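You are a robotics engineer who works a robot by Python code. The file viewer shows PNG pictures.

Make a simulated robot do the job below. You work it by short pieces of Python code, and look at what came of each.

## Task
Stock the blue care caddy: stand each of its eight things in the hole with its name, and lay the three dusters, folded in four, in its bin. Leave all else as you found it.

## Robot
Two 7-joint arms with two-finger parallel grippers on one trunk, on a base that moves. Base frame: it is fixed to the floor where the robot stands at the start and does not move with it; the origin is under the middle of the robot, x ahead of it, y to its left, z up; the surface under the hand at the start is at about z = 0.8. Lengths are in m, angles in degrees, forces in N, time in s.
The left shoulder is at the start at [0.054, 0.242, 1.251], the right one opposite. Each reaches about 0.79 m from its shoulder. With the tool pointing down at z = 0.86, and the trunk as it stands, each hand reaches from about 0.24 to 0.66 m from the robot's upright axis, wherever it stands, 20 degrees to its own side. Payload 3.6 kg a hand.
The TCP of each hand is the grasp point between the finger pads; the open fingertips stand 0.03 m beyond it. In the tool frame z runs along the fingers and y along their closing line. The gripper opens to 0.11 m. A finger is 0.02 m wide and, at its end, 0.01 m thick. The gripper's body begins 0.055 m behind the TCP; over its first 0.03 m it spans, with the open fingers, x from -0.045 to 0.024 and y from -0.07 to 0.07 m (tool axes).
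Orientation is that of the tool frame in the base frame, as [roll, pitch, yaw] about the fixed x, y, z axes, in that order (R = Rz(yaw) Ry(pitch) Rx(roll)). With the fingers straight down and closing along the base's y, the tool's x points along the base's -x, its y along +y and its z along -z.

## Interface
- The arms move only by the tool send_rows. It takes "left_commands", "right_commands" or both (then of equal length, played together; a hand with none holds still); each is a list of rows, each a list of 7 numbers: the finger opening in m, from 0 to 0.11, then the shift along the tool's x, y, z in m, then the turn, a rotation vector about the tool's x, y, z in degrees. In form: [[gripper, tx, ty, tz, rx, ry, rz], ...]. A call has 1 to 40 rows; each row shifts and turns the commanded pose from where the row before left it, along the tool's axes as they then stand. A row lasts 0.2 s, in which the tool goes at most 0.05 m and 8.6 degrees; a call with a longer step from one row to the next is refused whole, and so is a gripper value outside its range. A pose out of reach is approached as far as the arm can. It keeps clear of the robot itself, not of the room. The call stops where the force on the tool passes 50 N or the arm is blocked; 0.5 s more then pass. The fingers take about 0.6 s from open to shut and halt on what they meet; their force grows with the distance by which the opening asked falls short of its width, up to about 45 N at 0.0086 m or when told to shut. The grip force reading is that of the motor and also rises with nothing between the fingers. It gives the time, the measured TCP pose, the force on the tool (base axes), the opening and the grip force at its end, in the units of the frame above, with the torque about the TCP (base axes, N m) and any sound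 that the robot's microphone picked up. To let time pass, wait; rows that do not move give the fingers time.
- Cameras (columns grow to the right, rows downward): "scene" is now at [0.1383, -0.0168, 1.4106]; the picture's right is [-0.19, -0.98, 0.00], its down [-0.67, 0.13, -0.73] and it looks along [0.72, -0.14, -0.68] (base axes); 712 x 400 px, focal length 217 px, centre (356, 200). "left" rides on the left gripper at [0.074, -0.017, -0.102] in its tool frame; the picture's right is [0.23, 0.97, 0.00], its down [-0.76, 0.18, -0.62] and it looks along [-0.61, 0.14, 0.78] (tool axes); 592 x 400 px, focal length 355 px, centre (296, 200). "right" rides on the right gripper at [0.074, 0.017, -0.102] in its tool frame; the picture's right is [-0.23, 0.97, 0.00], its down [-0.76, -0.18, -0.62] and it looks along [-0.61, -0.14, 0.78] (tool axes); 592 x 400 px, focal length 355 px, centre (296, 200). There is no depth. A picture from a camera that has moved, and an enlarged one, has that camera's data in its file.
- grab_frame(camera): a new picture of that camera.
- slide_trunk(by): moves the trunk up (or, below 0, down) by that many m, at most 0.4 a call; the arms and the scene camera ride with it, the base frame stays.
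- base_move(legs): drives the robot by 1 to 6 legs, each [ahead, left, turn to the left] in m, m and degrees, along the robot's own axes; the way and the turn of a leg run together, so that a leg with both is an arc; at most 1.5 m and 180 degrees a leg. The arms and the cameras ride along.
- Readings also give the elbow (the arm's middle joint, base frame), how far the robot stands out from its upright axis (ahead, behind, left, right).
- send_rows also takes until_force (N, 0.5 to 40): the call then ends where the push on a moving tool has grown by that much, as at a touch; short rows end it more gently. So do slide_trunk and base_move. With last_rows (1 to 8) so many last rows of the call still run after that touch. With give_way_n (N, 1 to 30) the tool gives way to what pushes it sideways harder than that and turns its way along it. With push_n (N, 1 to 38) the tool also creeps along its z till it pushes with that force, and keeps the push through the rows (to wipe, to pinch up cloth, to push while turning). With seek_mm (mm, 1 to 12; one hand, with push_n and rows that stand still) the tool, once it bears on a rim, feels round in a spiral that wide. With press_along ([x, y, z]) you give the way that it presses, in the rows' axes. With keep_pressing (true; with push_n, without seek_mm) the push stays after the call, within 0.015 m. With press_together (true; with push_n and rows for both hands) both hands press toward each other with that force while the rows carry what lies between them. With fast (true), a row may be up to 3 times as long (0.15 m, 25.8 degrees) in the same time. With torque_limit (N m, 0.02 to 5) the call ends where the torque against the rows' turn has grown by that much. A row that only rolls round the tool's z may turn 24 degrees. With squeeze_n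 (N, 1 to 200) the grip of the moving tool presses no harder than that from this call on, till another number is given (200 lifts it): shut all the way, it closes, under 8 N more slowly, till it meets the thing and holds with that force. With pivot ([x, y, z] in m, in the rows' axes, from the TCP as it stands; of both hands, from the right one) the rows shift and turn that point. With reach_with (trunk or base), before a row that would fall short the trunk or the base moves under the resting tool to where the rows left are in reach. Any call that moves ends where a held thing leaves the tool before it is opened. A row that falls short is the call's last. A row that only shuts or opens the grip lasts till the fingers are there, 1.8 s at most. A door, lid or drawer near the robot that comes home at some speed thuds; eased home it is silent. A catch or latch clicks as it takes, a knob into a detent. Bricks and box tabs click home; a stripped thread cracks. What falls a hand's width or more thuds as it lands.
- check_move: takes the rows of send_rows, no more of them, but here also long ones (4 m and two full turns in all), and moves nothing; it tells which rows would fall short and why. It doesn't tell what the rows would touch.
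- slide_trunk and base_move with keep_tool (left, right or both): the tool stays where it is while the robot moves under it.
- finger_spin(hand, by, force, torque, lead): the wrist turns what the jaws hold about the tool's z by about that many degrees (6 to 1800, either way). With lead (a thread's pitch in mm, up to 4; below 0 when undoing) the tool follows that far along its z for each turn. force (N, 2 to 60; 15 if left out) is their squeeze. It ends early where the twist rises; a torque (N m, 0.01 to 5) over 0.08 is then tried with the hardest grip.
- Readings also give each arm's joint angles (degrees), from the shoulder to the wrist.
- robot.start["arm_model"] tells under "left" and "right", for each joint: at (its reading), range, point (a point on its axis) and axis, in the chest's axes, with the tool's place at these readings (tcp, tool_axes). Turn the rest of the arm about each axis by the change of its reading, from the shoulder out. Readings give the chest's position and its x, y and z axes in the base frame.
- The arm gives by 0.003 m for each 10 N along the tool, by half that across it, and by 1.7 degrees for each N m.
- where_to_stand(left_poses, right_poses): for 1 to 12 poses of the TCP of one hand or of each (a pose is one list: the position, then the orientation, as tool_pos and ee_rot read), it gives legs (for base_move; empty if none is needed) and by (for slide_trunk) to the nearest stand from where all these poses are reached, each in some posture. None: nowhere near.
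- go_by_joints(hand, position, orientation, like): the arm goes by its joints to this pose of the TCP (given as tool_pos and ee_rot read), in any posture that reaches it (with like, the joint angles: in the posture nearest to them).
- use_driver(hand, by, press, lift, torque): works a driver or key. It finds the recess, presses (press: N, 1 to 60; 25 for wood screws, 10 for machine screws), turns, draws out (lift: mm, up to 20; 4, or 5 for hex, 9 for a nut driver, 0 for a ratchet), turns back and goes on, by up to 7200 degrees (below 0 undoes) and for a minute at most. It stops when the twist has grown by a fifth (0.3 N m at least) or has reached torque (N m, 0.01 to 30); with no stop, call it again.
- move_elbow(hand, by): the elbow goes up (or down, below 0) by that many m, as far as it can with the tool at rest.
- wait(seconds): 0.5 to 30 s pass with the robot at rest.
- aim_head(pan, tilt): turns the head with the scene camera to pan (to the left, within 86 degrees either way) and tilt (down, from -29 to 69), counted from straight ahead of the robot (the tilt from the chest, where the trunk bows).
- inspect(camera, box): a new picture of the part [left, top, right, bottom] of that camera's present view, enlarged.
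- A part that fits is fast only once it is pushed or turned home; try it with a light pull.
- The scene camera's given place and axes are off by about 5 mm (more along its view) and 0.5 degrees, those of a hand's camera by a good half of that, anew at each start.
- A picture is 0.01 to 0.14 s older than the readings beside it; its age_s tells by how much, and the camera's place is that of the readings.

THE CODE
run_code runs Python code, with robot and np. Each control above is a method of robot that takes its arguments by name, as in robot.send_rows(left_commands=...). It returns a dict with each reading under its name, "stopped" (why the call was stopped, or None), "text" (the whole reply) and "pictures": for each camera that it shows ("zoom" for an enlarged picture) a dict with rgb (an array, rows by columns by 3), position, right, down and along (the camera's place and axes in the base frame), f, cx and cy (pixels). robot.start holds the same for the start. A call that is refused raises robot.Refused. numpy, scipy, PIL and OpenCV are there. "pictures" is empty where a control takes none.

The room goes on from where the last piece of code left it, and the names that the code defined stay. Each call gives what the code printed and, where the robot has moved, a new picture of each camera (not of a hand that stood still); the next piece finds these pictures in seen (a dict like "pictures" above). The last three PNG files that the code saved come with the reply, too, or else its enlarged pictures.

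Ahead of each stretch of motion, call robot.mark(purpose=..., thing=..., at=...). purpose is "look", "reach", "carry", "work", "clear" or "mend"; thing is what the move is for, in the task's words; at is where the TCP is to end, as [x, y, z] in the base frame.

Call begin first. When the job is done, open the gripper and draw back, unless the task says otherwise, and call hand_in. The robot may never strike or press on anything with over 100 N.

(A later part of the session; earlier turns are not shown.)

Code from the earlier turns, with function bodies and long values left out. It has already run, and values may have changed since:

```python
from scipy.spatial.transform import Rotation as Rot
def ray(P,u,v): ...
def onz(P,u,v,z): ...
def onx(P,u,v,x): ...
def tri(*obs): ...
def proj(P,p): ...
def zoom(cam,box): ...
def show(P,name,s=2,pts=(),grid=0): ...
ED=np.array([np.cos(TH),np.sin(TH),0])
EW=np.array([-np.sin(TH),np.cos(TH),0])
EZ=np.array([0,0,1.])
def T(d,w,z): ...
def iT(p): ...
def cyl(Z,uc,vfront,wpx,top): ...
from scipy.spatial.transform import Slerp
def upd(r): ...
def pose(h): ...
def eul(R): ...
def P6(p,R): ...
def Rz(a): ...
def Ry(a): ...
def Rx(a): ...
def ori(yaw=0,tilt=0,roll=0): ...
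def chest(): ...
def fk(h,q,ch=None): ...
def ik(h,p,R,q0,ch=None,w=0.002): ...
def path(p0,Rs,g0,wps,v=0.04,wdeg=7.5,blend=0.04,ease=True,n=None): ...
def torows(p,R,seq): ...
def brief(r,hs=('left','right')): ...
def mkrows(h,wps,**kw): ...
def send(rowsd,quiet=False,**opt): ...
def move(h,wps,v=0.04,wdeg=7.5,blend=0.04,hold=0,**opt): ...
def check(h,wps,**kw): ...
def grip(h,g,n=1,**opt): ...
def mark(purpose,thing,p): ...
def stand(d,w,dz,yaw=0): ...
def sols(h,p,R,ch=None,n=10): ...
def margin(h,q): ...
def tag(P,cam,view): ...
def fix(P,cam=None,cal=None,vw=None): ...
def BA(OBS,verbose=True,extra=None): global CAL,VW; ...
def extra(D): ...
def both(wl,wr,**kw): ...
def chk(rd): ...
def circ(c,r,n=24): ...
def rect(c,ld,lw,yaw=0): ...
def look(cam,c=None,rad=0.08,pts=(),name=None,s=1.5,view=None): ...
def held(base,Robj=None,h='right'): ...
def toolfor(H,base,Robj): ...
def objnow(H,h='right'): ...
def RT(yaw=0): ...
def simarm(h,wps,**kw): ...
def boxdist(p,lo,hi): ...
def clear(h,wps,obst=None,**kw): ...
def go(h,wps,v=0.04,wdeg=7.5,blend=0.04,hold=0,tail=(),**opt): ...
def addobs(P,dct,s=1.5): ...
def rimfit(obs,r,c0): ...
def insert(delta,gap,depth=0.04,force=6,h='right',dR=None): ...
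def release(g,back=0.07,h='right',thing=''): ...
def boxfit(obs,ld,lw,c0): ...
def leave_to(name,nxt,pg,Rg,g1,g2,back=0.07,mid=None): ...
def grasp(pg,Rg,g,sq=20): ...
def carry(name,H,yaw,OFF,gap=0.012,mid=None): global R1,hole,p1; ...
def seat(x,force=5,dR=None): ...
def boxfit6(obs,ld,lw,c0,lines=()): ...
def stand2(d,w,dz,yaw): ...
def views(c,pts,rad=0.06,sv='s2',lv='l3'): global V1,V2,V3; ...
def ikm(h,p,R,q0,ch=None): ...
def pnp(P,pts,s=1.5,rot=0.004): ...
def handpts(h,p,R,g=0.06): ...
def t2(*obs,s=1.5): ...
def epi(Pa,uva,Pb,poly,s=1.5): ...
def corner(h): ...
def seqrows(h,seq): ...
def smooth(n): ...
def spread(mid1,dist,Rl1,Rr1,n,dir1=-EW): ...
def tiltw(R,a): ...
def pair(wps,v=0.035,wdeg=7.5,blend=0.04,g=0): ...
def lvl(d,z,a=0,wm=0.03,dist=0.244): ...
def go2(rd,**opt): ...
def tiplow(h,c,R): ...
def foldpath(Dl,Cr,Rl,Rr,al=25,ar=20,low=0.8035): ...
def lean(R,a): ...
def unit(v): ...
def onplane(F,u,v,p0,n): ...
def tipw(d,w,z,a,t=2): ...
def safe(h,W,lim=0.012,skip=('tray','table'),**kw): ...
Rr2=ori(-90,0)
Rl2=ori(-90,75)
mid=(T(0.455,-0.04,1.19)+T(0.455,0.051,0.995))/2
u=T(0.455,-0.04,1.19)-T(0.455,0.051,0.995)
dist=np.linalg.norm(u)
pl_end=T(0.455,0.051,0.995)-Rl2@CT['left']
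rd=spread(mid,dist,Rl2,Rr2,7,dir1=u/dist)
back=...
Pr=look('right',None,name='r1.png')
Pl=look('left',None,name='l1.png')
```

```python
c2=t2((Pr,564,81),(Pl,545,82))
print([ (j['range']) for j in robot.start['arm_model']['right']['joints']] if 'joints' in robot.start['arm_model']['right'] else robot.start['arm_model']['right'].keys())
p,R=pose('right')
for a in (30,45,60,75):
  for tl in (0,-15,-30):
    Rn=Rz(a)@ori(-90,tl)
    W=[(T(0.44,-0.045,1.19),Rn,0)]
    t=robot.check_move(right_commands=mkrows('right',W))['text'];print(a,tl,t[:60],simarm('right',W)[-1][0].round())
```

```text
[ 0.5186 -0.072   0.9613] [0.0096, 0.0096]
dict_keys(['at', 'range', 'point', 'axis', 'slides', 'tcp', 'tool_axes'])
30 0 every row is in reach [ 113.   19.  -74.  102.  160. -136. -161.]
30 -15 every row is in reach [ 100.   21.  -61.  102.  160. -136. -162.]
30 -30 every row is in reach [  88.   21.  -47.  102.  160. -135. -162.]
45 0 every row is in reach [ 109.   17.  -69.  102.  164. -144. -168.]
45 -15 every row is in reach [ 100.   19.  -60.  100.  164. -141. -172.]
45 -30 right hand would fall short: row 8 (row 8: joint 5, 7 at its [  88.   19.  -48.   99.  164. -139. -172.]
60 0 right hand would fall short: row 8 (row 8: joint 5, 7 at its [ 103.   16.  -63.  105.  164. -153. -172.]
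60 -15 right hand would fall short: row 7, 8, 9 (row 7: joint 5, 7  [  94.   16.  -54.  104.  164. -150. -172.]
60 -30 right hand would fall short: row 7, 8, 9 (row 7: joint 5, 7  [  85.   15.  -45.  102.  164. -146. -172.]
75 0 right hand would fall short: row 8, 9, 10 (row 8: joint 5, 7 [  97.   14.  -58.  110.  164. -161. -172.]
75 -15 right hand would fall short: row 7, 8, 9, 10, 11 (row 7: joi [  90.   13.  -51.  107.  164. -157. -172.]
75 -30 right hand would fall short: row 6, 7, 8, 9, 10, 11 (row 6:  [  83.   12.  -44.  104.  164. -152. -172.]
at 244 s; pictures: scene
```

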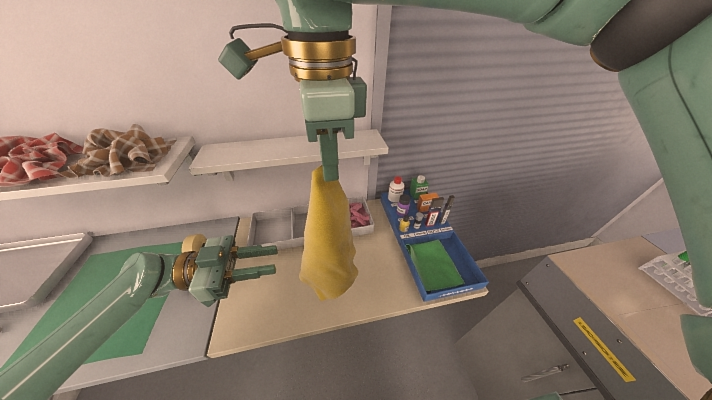

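```python
p,R=pose('right')
n=14;s_=np.minimum(smooth(n),1)*262
da=np.diff(np.r_[0,s_]);print(da.round(1))
rows=[[0,0,0,0,0,0,float(a)] for a in da]
chk({'right':rows})
mark('mend','yellow duster',p)
if da.max()<=24:
    r=send({'right':rows})
    upd(robot.wait(seconds=0.8))
    Pl=look('left',None,name='l1.png')
    Ps=look('scene',T(0.45,0.0,1.0),0.15,[],'s1.png',view='s3')
```

```text
[10.1 20.2 20.2 20.2 20.2 20.2 20.2 20.2 20.2 20.2 20.2 20.2 20.2 10.1]
every row is in reach
t 247.1 stopped None
right T [ 0.4554 -0.0354  1.197 ] rot [-179.8, 0.2, -178.8] F [0.5, 0.0, -0.4] w 0.002 gf 44.8 q [142.9, 15.2, -110.4, 96.9, 162.3, -97.5, 91.4] el [ 0.3346 -0.2974  1.412 ]
["right joints allow a turn about the tool's z of: [80.0, -310.0]"]
at 249 s; pictures: scene, right, l1.png, s1.png
```

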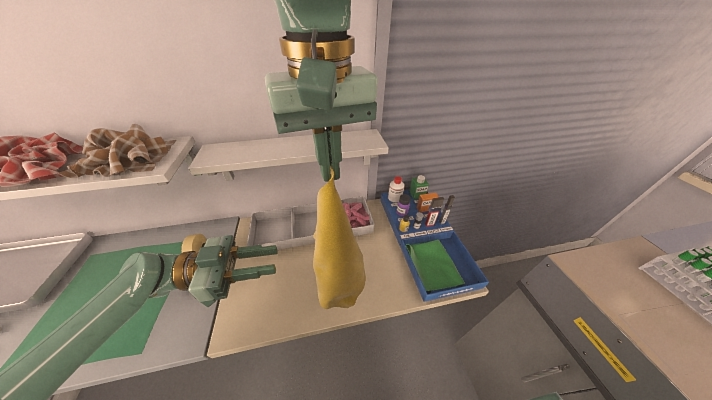

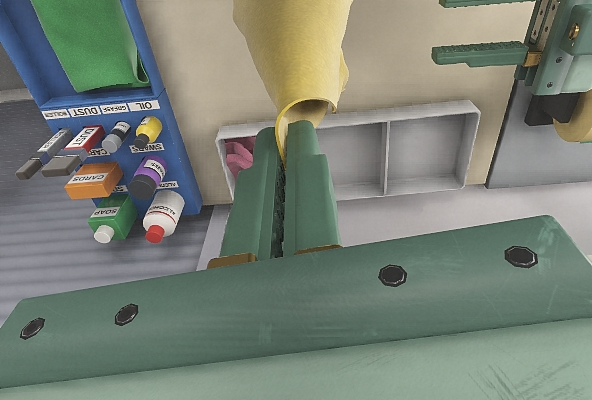

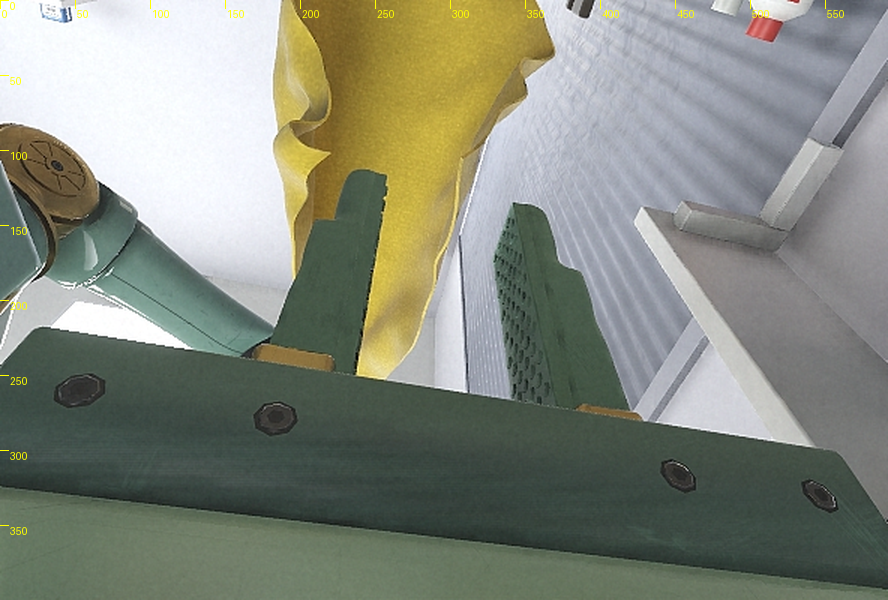

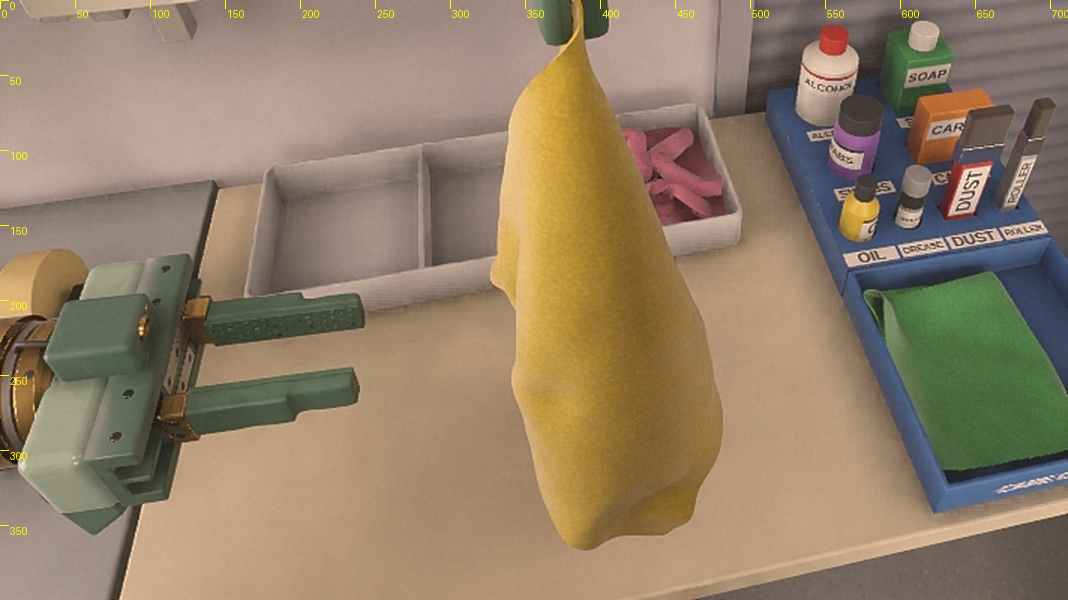

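```python
import time
def snap():
    Pl=look('left',None,name='l1.png');Ps=look('scene',T(0.45,0.0,0.98),0.12,[],'s1.png',view='s3');Pr=look('right',None,name='r1.png');return Pl,Ps,Pr
time.sleep(2)
Pl,Ps,Pr=snap()
```

```text
at 252 s; pictures: l1.png, s1.png, r1.png
```

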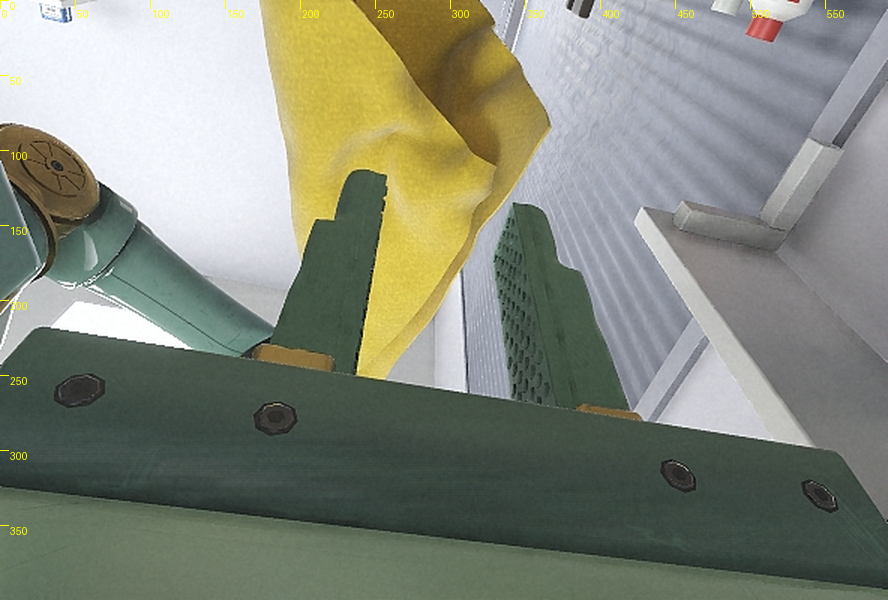

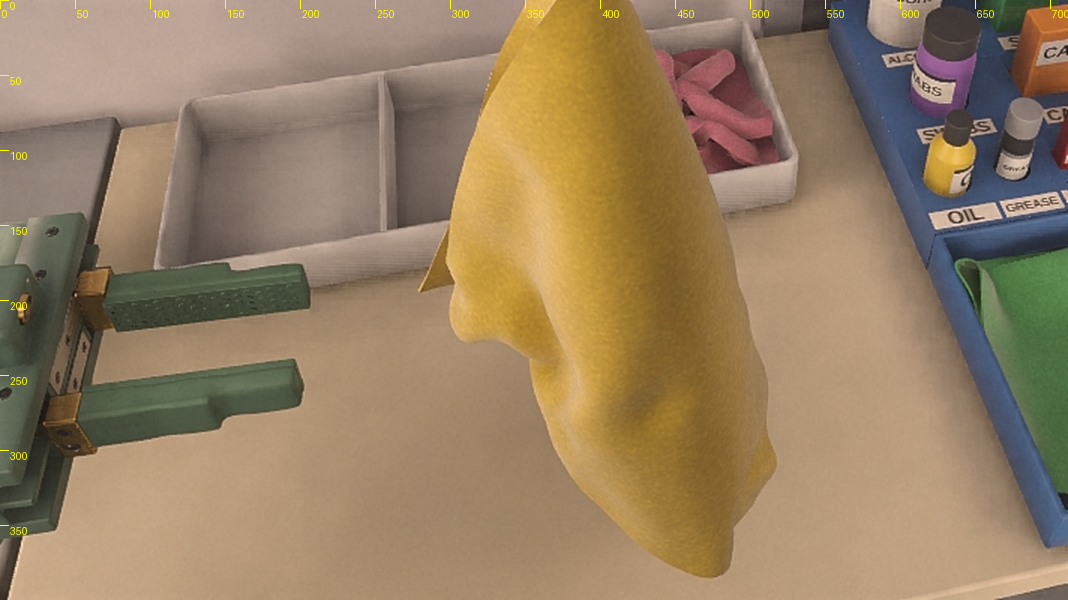

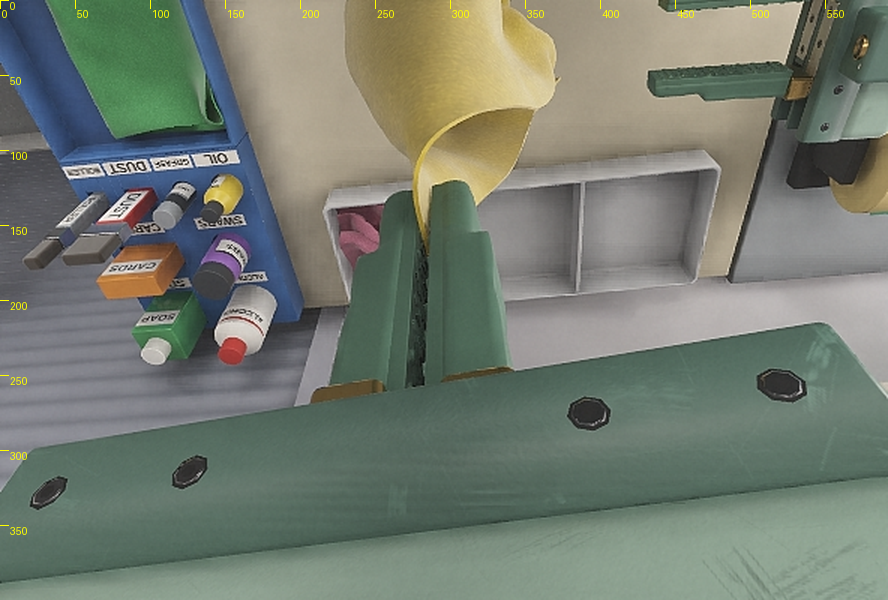

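```python
def ymask(rgb):
    a=rgb.astype(int);return (a[...,0]-a[...,2]>45)&(a[...,1]-a[...,2]>30)&(a[...,0]>=a[...,1])
def track(cam,n=8,dt=0.12,mk=ymask,box=(120,0,400,240)):
    out=[]
    for i in range(n):
        q=robot.grab_frame(camera=cam);m=mk(q['pictures'][cam]['rgb'])[box[1]:box[3],box[0]:box[2]]
        ys,xs=np.nonzero(m);out.append((q.get('clock'),int(xs.min()),int(xs.max()),round(float(xs.mean()),1)));time.sleep(dt)
    print(out)
upd(robot.wait(seconds=3))
track('left',box=(170,0,400,150))
```

```text
[(None, 2, 175, 88.4), (None, 3, 175, 88.4), (None, 2, 175, 88.4), (None, 3, 175, 88.5), (None, 3, 175, 88.5), (None, 3, 175, 88.4), (None, 3, 175, 88.4), (None, 2, 175, 88.4)]
at 257 s; pictures: scene
```

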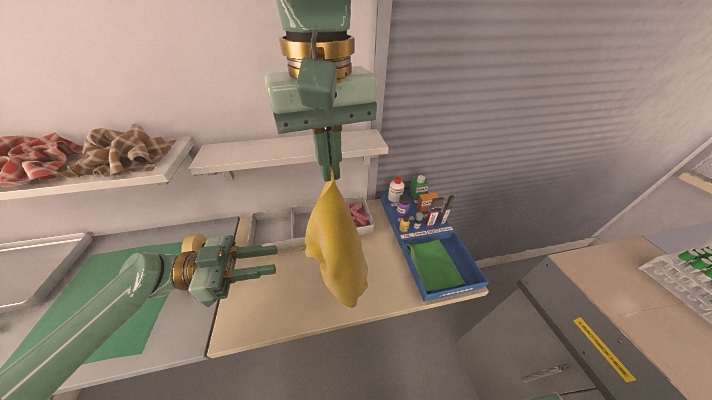

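```python
PlA=look('left',T(0.47,0.02,0.965),0.06,[],'l0.png')
upd(robot.wait(seconds=0.5))
Pl=look('left',T(0.47,0.02,0.965),0.06,[],'l1.png');Ps=look('scene',T(0.47,0.02,0.965),0.06,[],'s1.png',view='s3')
```

```text
at 259 s; pictures: scene, l0.png, l1.png, s1.png
```

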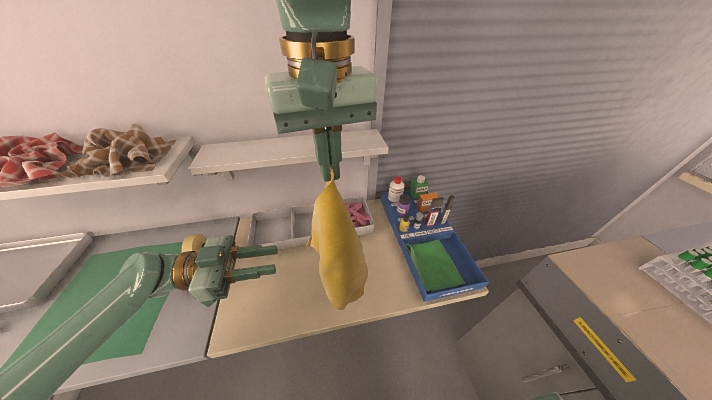

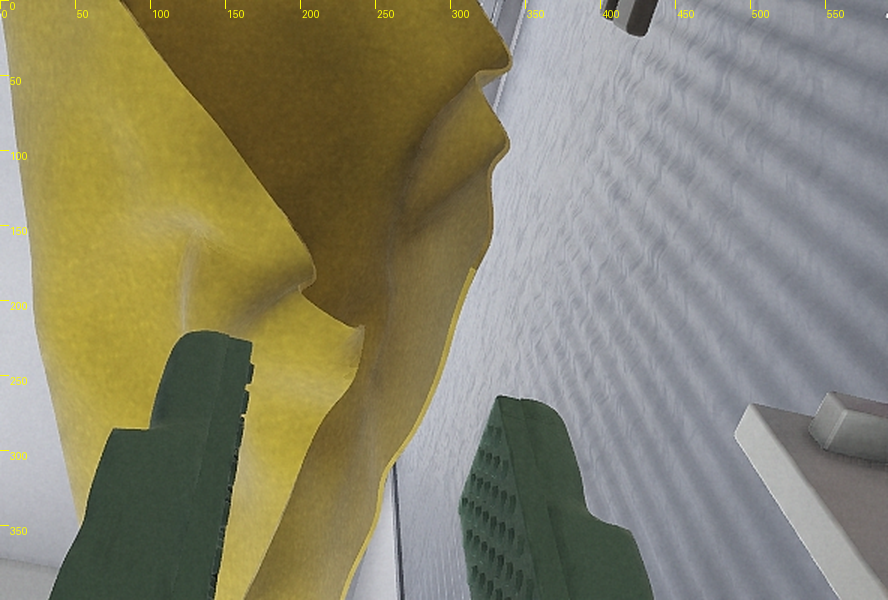

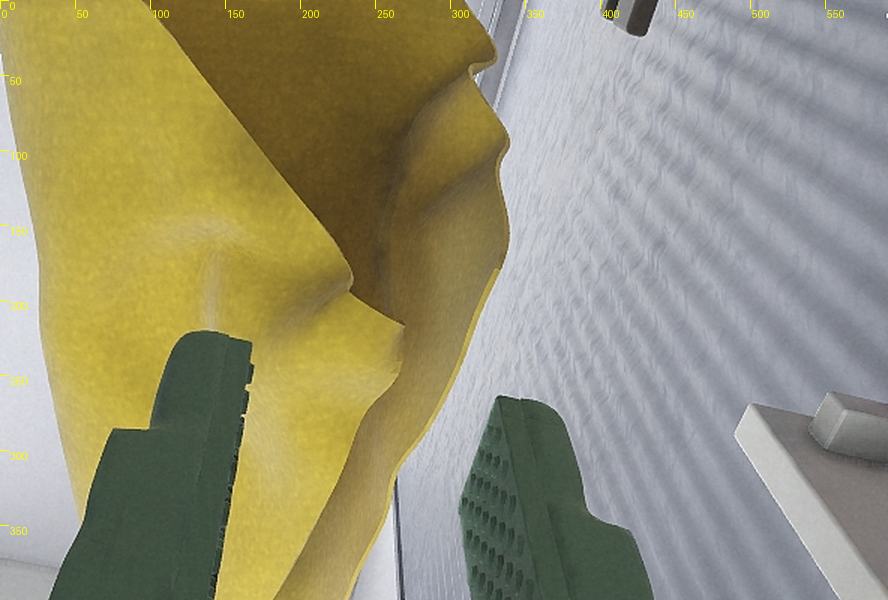

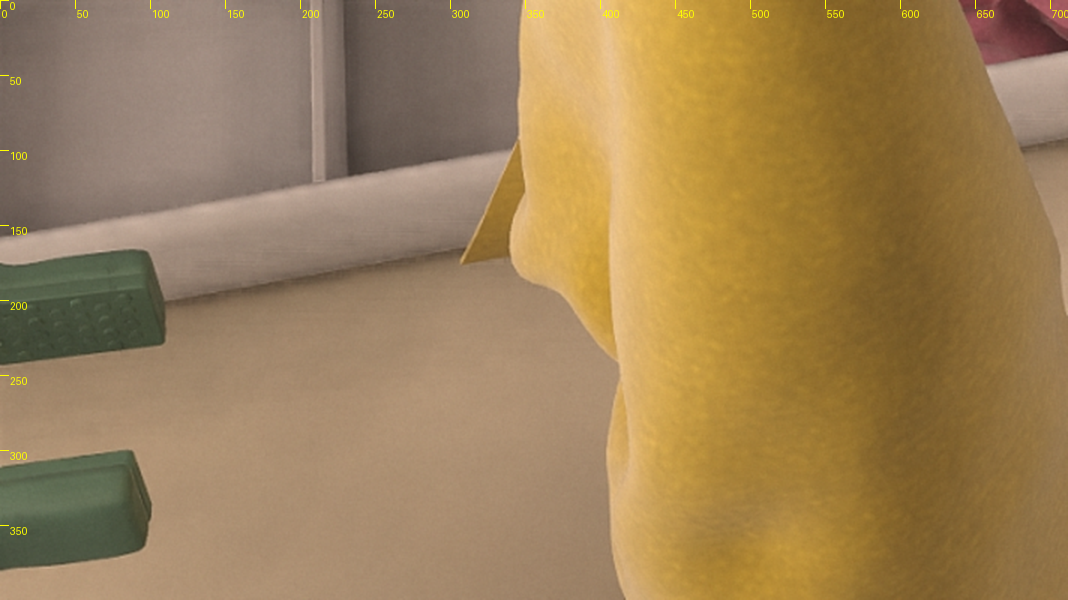

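```python
c2=t2((Ps,461,263),(Pl,498,269))
e_up=epi(Ps,(518,143),Pl,[(498,269),(470,335),(440,410),(395,478),(385,520)])
e_lo=epi(Ps,(510,258),Pl,[(498,269),(508,240),(498,170),(510,142)])
c1=epi(Pl,(403,325),Ps,[(522,190),(510,240),(520,275),(560,290)])
for x in (e_up,e_lo,c1):print((iT(x)-iT(c2)).round(4))
print(np.linalg.norm(c2-corner('right')))
```

```text
[0.4806 0.0335 0.964 ] [0.0019, 0.0019]
[0.4779 0.0173 1.0056] 0.0 [428. 429.]
[0.481  0.0243 0.9654] 0.0 [498. 269.]
[0.466  0.0209 0.9821] 0.0001 [518. 269.]
[-0.0027 -0.0162  0.0416]
[ 0.0004 -0.0092  0.0014]
[-0.0146 -0.0126  0.0181]
0.2366622632117948
at 259 s; pictures: none, as the robot has not moved
```

```python
Rg=ori(-90,90);pg=T(0.4805,0.0435,0.9675)
W=[(pg-0.035*Rg[:,2],Rg,0.024),(pg,Rg,0.024)]
safe('left',W,skip=())
mark('reach','yellow duster',pg)
r=go('left',W,v=0.022,blend=0.02)
Pl=look('left',T(0.48,0.03,0.965),0.04,[],'l1.png');Ps=look('scene',T(0.47,0.03,0.965),0.05,[],'s1.png',view='s3')
```

```text
left {'shelf': 0.129, 'tshelf': 0.123, 'wall': 0.225, 'tray': 0.125, 'items': 0.287, 'front': 0.268, 'table': 0.065, 'brush': 0.342} q [ 29.  31. -36.  99. 140. -64. -64.]
t 260.4 stopped None
left T [0.4801 0.0431 0.9679] rot [97.4, 89.8, 0.6] F [-0.2, 0.3, -0.4] w 0.0238 gf 0.1 q [31.1, 33.6, -40.0, 99.2, 141.9, -60.2, -66.7] el [0.2415 0.3983 0.962 ]
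["left joints allow a turn about the tool's z of: [140.0, -260.0]"]
at 261 s; pictures: scene, left, l1.png, s1.png
```

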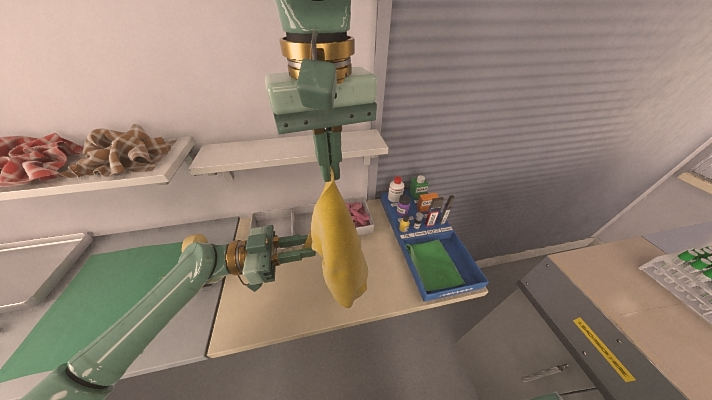

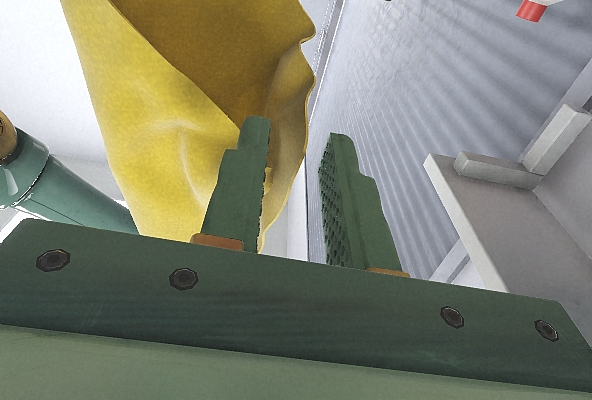

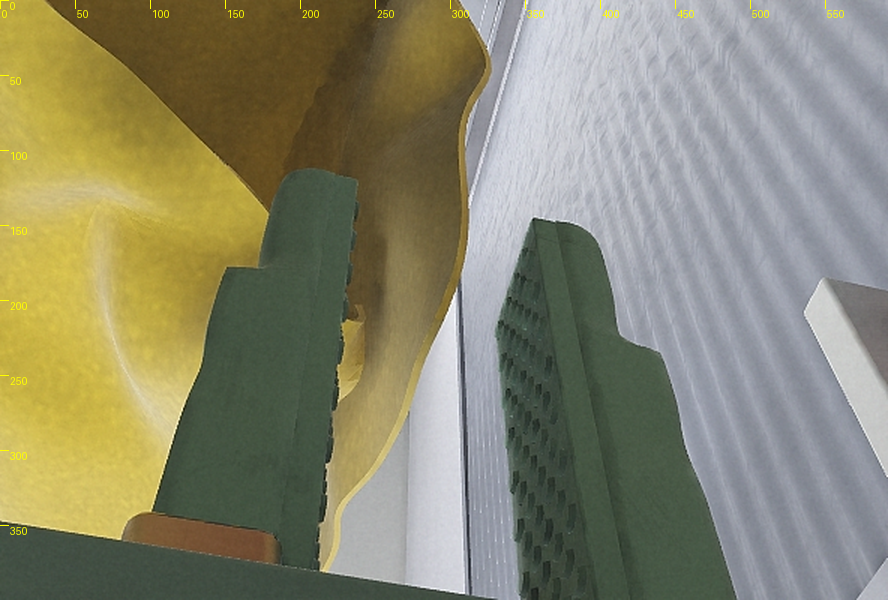

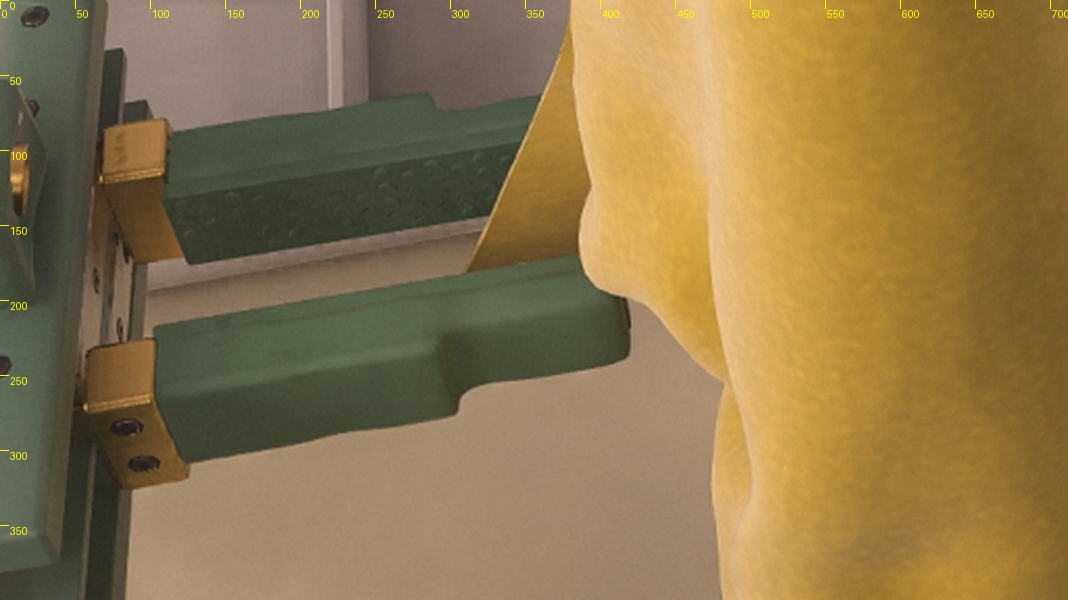

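```python
r=grip('left',0,squeeze_n=200)
CT={'left':np.array([0.004,0,0.009]),'right':np.array([-0.005,0,0.008])}
print(np.linalg.norm(corner('left')-corner('right')))
Rl1=ori(-90,12);Rr1=ori(-270,55)
rd=spread(T(0.40,0.03,1.085),0.24,Rl1,Rr1,14)
chk(rd)
def tcp(h,c,R): return (c-R@CT[h],R,0)
seq=[lvl(0.40,1.085,0,dist=0.24),lvl(0.335,1.075,-15,dist=0.24),lvl(0.335,0.98,-15,dist=0.24),lvl(0.47,0.965,-6,dist=0.24),lvl(0.555,0.925,2,dist=0.24)]
for h,k in(('left',0),('right',2)):
    W=[tcp(h,s[k],s[k+1]) for s in seq];clear(h,W)
    print(robot.check_move(**{h+'_commands':mkrows(h,W,v=0.049,wdeg=8.5)[:40]})['text'])
```

```text
t 261.1 stopped None
left T [0.4806 0.0433 0.9684] rot [101.7, 89.9, 4.9] F [-0.2, 0.3, -0.5] w 0.0017 gf 45.1 q [31.2, 33.6, -40.0, 99.1, 141.9, -60.2, -66.6] el [0.2415 0.3983 0.962 ]
["left joints allow a turn about the tool's z of: [140.0, -260.0]"]
0.23654008011191233
every row is in reach
22 rows {'shelf': (0.057, 'row', 21, 'pt', 5), 'tshelf': (0.063, 'row', 21, 'pt', 24), 'wall': (0.152, 'row', 21, 'pt', 10), 'tray': (0.07, 'row', 21, 'pt', 19), 'items': (0.295, 'row', 0, 'pt', 19), 'front': (0.276, 'row', 0, 'pt', 19), 'table': (0.081, 'row', 0, 'pt', 15), 'brush': (0.349, 'row', 0, 'pt', 19)} ikerr 0.0 minmargin 8 end q [ 91.  39. -95.  96. 113. -83. -10.]
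every row is in reach
24 rows {'shelf': (0.066, 'row', 23, 'pt', 1), 'tshelf': (0.303, 'row', 0, 'pt', 4), 'wall': (0.15, 'row', 23, 'pt', 6), 'tray': (0.067, 'row', 23, 'pt', 18), 'items': (0.071, 'row', 23, 'pt', 7), 'front': (0.029, 'row', 23, 'pt', 15), 'table': (0.102, 'row', 23, 'pt', 19), 'brush': (0.064, 'row', 23, 'pt', 20)} ikerr 0.0 minmargin 4 end q [ 72.  43. -83.  88. 137. -54. -57.]
every row is in reach
at 262 s; pictures: scene, left
```

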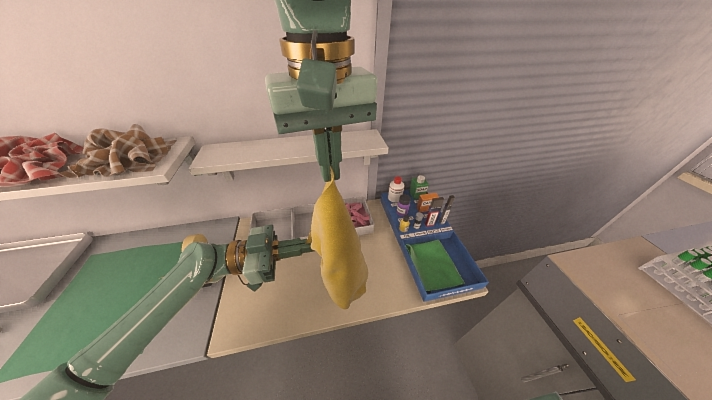

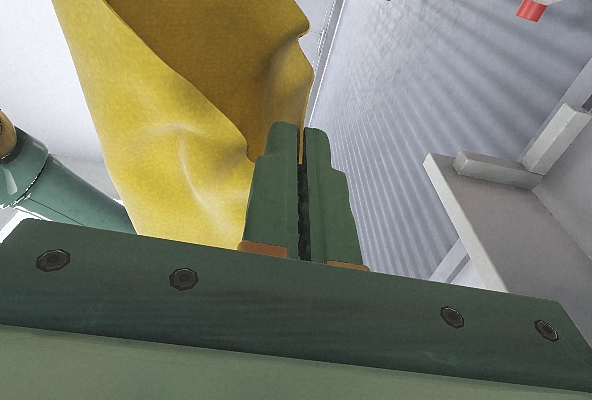

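```python
rd=spread(T(0.385,0.03,1.085),0.241,Rl1,Rr1,14)
mark('work','yellow duster',T(0.385,0.155,1.093))
r=go2(rd)
Ps=look('scene',T(0.385,0.03,1.0),0.19,[corner('left'),corner('right')],'s1.png',view='s3')
Ps2=look('scene',corner('right'),0.06,[corner('right')],'s2.png',view='s3')
```

```text
t 265.8 stopped None
left T [0.3849 0.1477 1.0946] rot [-179.9, 11.9, 83.0] F [-0.9, -3.3, -0.4] w 0.0017 gf 44.9 q [98.8, 50.6, -73.1, 134.1, 139.7, -110.0, 30.9] el [0.3328 0.4639 1.214 ]
right T [ 0.3854 -0.0994  1.0845] rot [180.0, 55.6, -97.1] F [0.9, 3.9, -0.1] w 0.002 gf 44.6 q [88.9, 66.5, -82.3, 137.1, 125.0, -47.9, -18.3] el [ 0.2588 -0.5164  1.182 ]
["left joints allow a turn about the tool's z of: [240.0, -190.0]", "right joints allow a turn about the tool's z of: [230.0, -220.0]"]
at 267 s; pictures: scene, right, left, s1.png, s2.png
```

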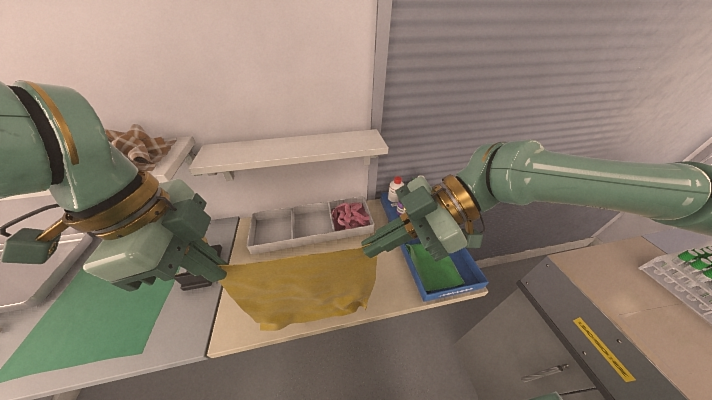

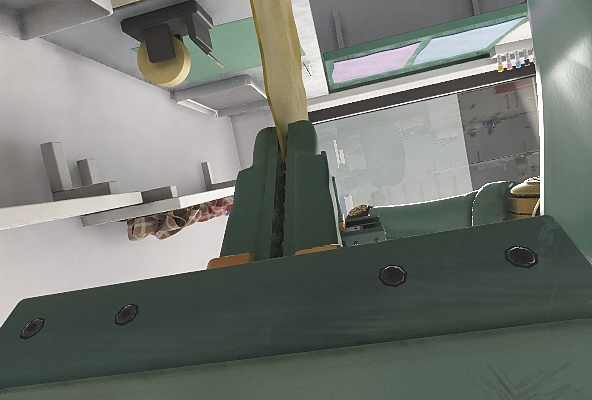

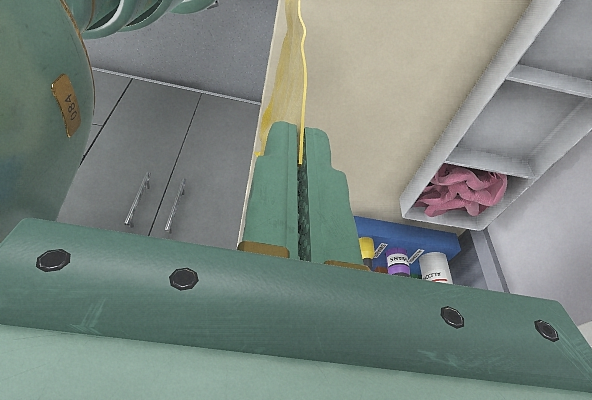

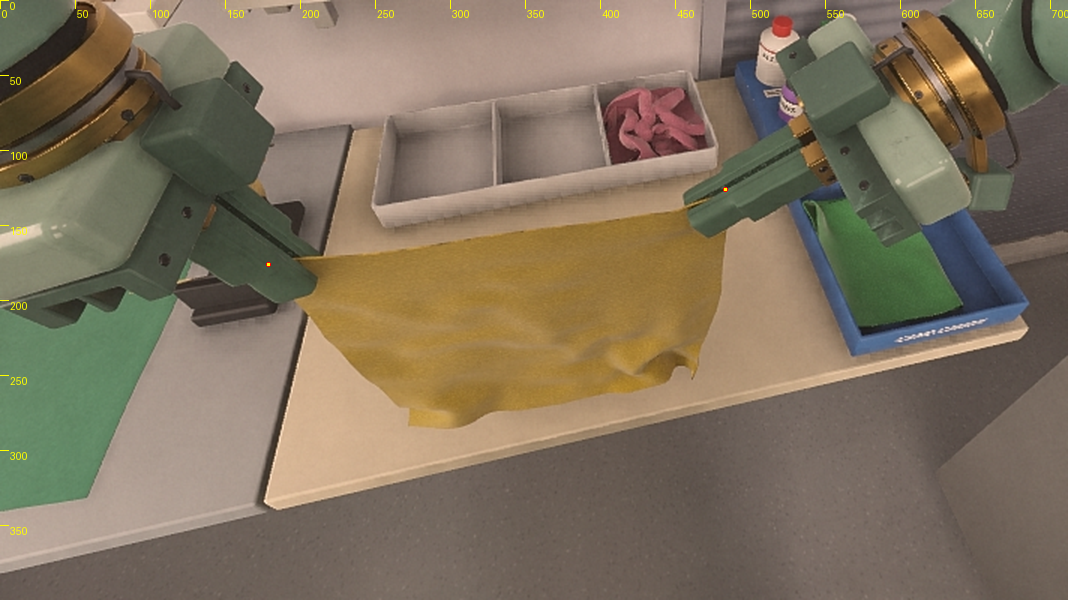

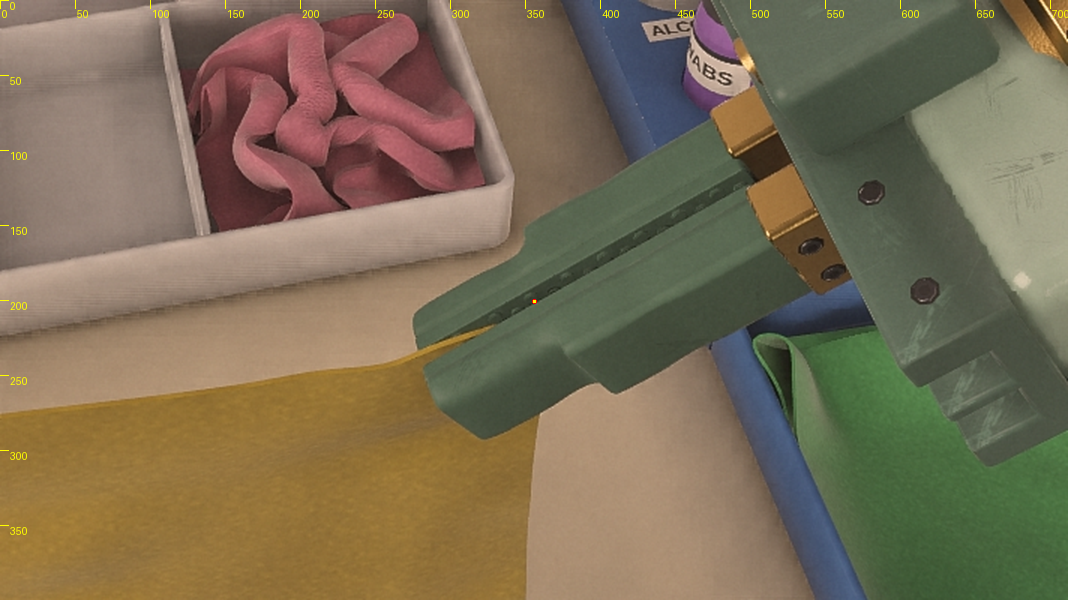

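```python
def lv2(d,z,a,th,wm=0.035,dist=0.2385): return (T(d,wm+dist/2,z),tiltw(Rl1,a),T(d,wm-dist/2,z),tiltw(ori(-270,th),a))
seq=[lv2(0.335,1.07,-12,55),lv2(0.335,0.98,-12,55),lv2(0.47,0.965,-6,50),lv2(0.555,0.925,2,46)]
for h,k in(('left',0),('right',2)):
    safe(h,[tcp(h,s[k],s[k+1]) for s in seq],skip=())
mark('work','yellow duster',tcp('left',seq[-1][0],seq[-1][1])[0])
r=go2(pair(seq,v=0.026))
Ps=look('scene',T(0.47,0.03,0.85),0.17,[corner('left'),corner('right')],'s1.png',view='s3')
```

```text
left {'shelf': 0.057, 'tshelf': 0.061, 'wall': 0.152, 'tray': 0.07, 'items': 0.369, 'front': 0.373, 'table': 0.105, 'brush': 0.443} q [ 86.  39. -88.  96. 111. -88.  -8.]
right {'shelf': 0.062, 'tshelf': 0.385, 'wall': 0.151, 'tray': 0.066, 'items': 0.081, 'front': 0.048, 'table': 0.101, 'brush': 0.076} q [ 83.  42. -94.  91. 131. -51. -47.]
t 270.5 stopped None
left T [0.5545 0.1514 0.9345] rot [178.1, 12.3, 82.5] F [-0.9, -2.5, -0.3] w 0.0017 gf 44.9 q [74.5, 38.0, -72.2, 96.0, 109.0, -100.7, -4.5] el [0.3584 0.4108 1.1051]
right T [ 0.5539 -0.0935  0.927 ] rot [-177.6, 45.9, -94.8] F [0.7, 3.0, 0.1] w 0.002 gf 45.1 q [78.2, 41.7, -87.5, 91.1, 127.4, -55.5, -44.1] el [ 0.3477 -0.4289  1.118 ]
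["left joints allow a turn about the tool's z of: [170.0, -180.0]", "right joints allow a turn about the tool's z of: [240.0, -140.0]"]
at 271 s; pictures: scene, right, left, s1.png
```

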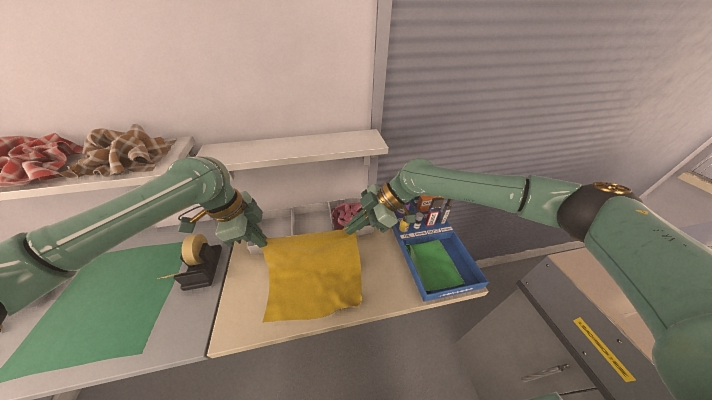

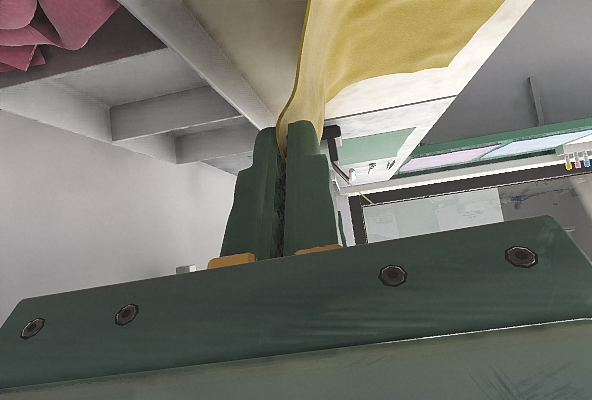

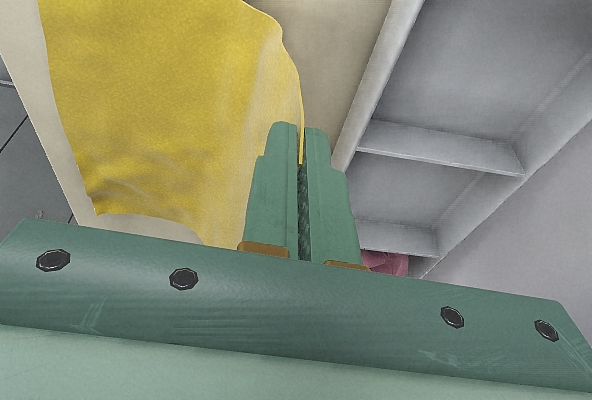

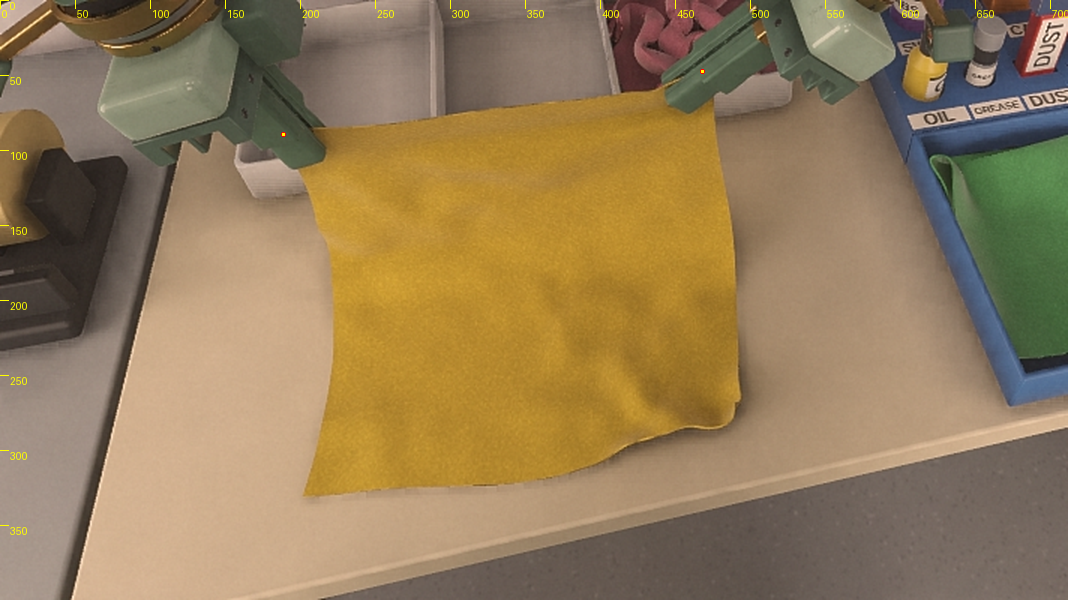

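```python
Fs=fix(Ps)
Dl=onz(Fs,304/1.5,496/1.5,0.799);Cr=onz(Fs,735/1.5,424/1.5,0.803);print(iT(Dl),iT(Cr),np.linalg.norm(Dl-Cr))
for uv in[(480,486),(560,476),(640,441),(690,428),(740,400),(738,330),(333,380)]:print(uv,iT(onz(Fs,uv[0]/1.5,uv[1]/1.5,0.8)).round(3))
Ps2=look('scene',Cr,0.04,[],'s2.png',view='s3')
Pl2=look('left',Cr,0.05,[],'l2.png')
```

```text
[0.409  0.1618 0.799 ] [ 0.3988 -0.0726  0.803 ] 0.23463699169882135
(480, 486) [0.395 0.069 0.8  ]
(560, 476) [0.392 0.026 0.8  ]
(640, 441) [ 0.401 -0.019  0.8  ]
(690, 428) [ 0.403 -0.048  0.8  ]
(740, 400) [ 0.412 -0.078  0.8  ]
(738, 330) [ 0.453 -0.086  0.8  ]
(333, 380) [0.47  0.152 0.8  ]
at 271 s; pictures: s2.png, l2.png
```

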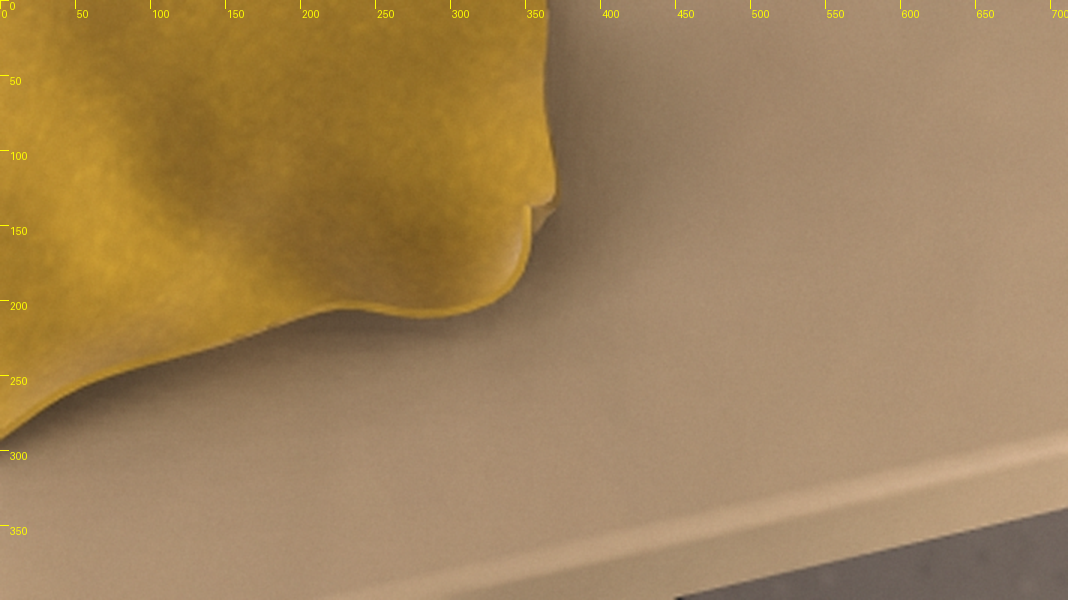

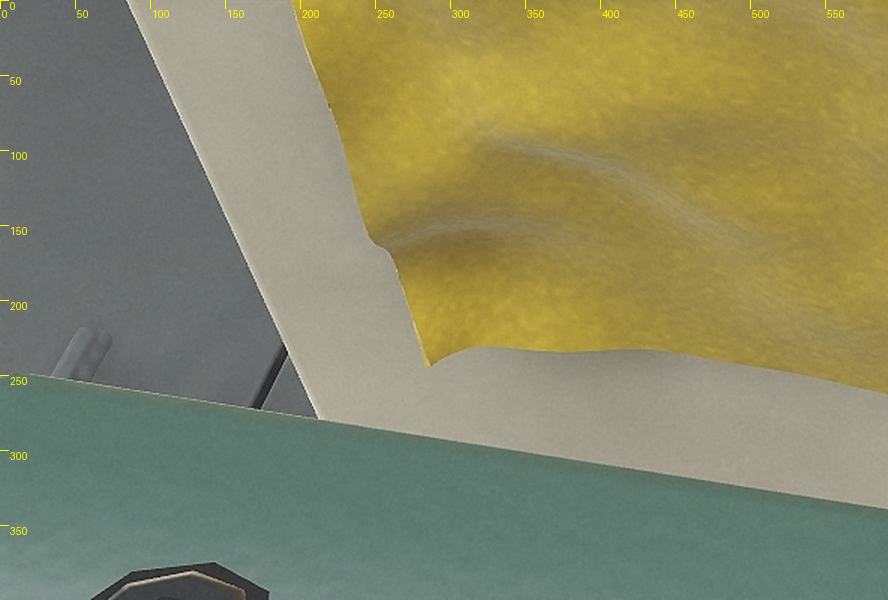

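```python
t2((Ps2,528,207),(Pl2,430,367))
def foldpath2(Dl,Cr,Rl,Rr,al=25,ar=20,low=0.8035,hw=0.119):
    u=(Cr-Dl);u[2]=0;u/=np.linalg.norm(u);n=np.cross(u,-EZ);n=n if n@ED>0 else -n;yaw=np.degrees(np.arctan2(n@EW,n@ED))
    m=(Dl+Cr)/2;out=[[],[],[]]
    for h,R_,a,sg in(('left',Rl,al,-1),('right',Rr,ar,1)):
        Re=Rz(yaw)@tiltw(R_,a);c=np.array([m[0],m[1],0.83])+sg*u*hw
        ce=c+n*(0.018-0.02*np.sin(np.radians(a)));ce[2]+=low-tiplow(h,ce,Re)
        sl=Slerp([0,1],Rot.from_matrix([pose(h)[1],Re]))
        c1=c+n*0.125;c1[2]=0.915;c2=c+n*0.052;c2[2]=0.862
        out[0]+=[c1,sl(0.25).as_matrix()];out[1]+=[c2,sl(0.75).as_matrix()];out[2]+=[ce,Re]
    print('end',iT(out[2][0]),iT(out[2][2]));return [tuple(o) for o in out]
W=foldpath2(T(0.393,0.16,0.8),T(0.380,-0.083,0.8),Rl1,ori(-270,26),22,20,low=0.806)
for h,k in(('left',0),('right',2)):
    safe(h,[tcp(h,s[k],s[k+1]) for s in W],skip=('table',))
pe,Re,_=tcp('right',W[-1][2],W[-1][3]);print('cam',iT(pe+Re@np.array([0.074,0.017,-0.102])))
rd=pair(W,v=0.02);chk(rd)
```

```text
[ 0.403  -0.0719  0.8179] [0.0017, 0.0017]
end [0.4034 0.1568 0.8303] [ 0.3913 -0.0809  0.8345]
left {'shelf': 0.08, 'tshelf': 0.079, 'wall': 0.174, 'tray': 0.078, 'items': 0.368, 'front': 0.367, 'table': 0.003, 'brush': 0.439} q [ 61.  54. -95. 133.  52. -78.  17.]
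right {'shelf': 0.083, 'tshelf': 0.393, 'wall': 0.173, 'tray': 0.077, 'items': 0.097, 'front': 0.063, 'table': 0.004, 'brush': 0.088} q [  66.   46. -103.  131.   43.  -65.   26.]
cam [ 0.347  -0.198   0.8891]
every row is in reach
at 271 s; pictures: scene
```

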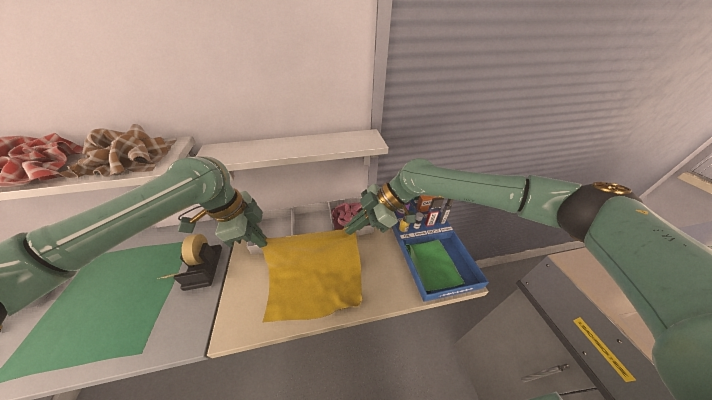

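```python
mark('work','yellow duster',tcp('left',W[-1][0],W[-1][1])[0])
r=go2(rd)
Ps=look('scene',T(0.45,0.035,0.82),0.13,[corner('left'),corner('right')],'s1.png',view='s3')
Pl=look('left',None,name='l1.png');Pr=look('right',None,name='r1.png')
```

```text
t 273.3 stopped None
left T [0.399  0.152  0.8399] rot [157.6, 11.8, 75.4] F [-2.3, -9.8, 0.4] w 0.0017 gf 45.0 q [47.1, 53.1, -78.9, 133.4, 53.6, -83.5, 10.4] el [0.2512 0.4729 1.0411]
right T [ 0.3892 -0.0866  0.8388] rot [-157.7, 24.8, -90.2] F [2.4, 10.7, 0.5] w 0.002 gf 45.2 q [63.9, 46.6, -100.4, 130.8, 43.3, -65.3, 24.8] el [ 0.3031 -0.4493  1.065 ]
["left joints allow a turn about the tool's z of: [220.0, -210.0]", "right joints allow a turn about the tool's z of: [210.0, -240.0]"]
at 273 s; pictures: scene, right, left, s1.png, l1.png, r1.png
```

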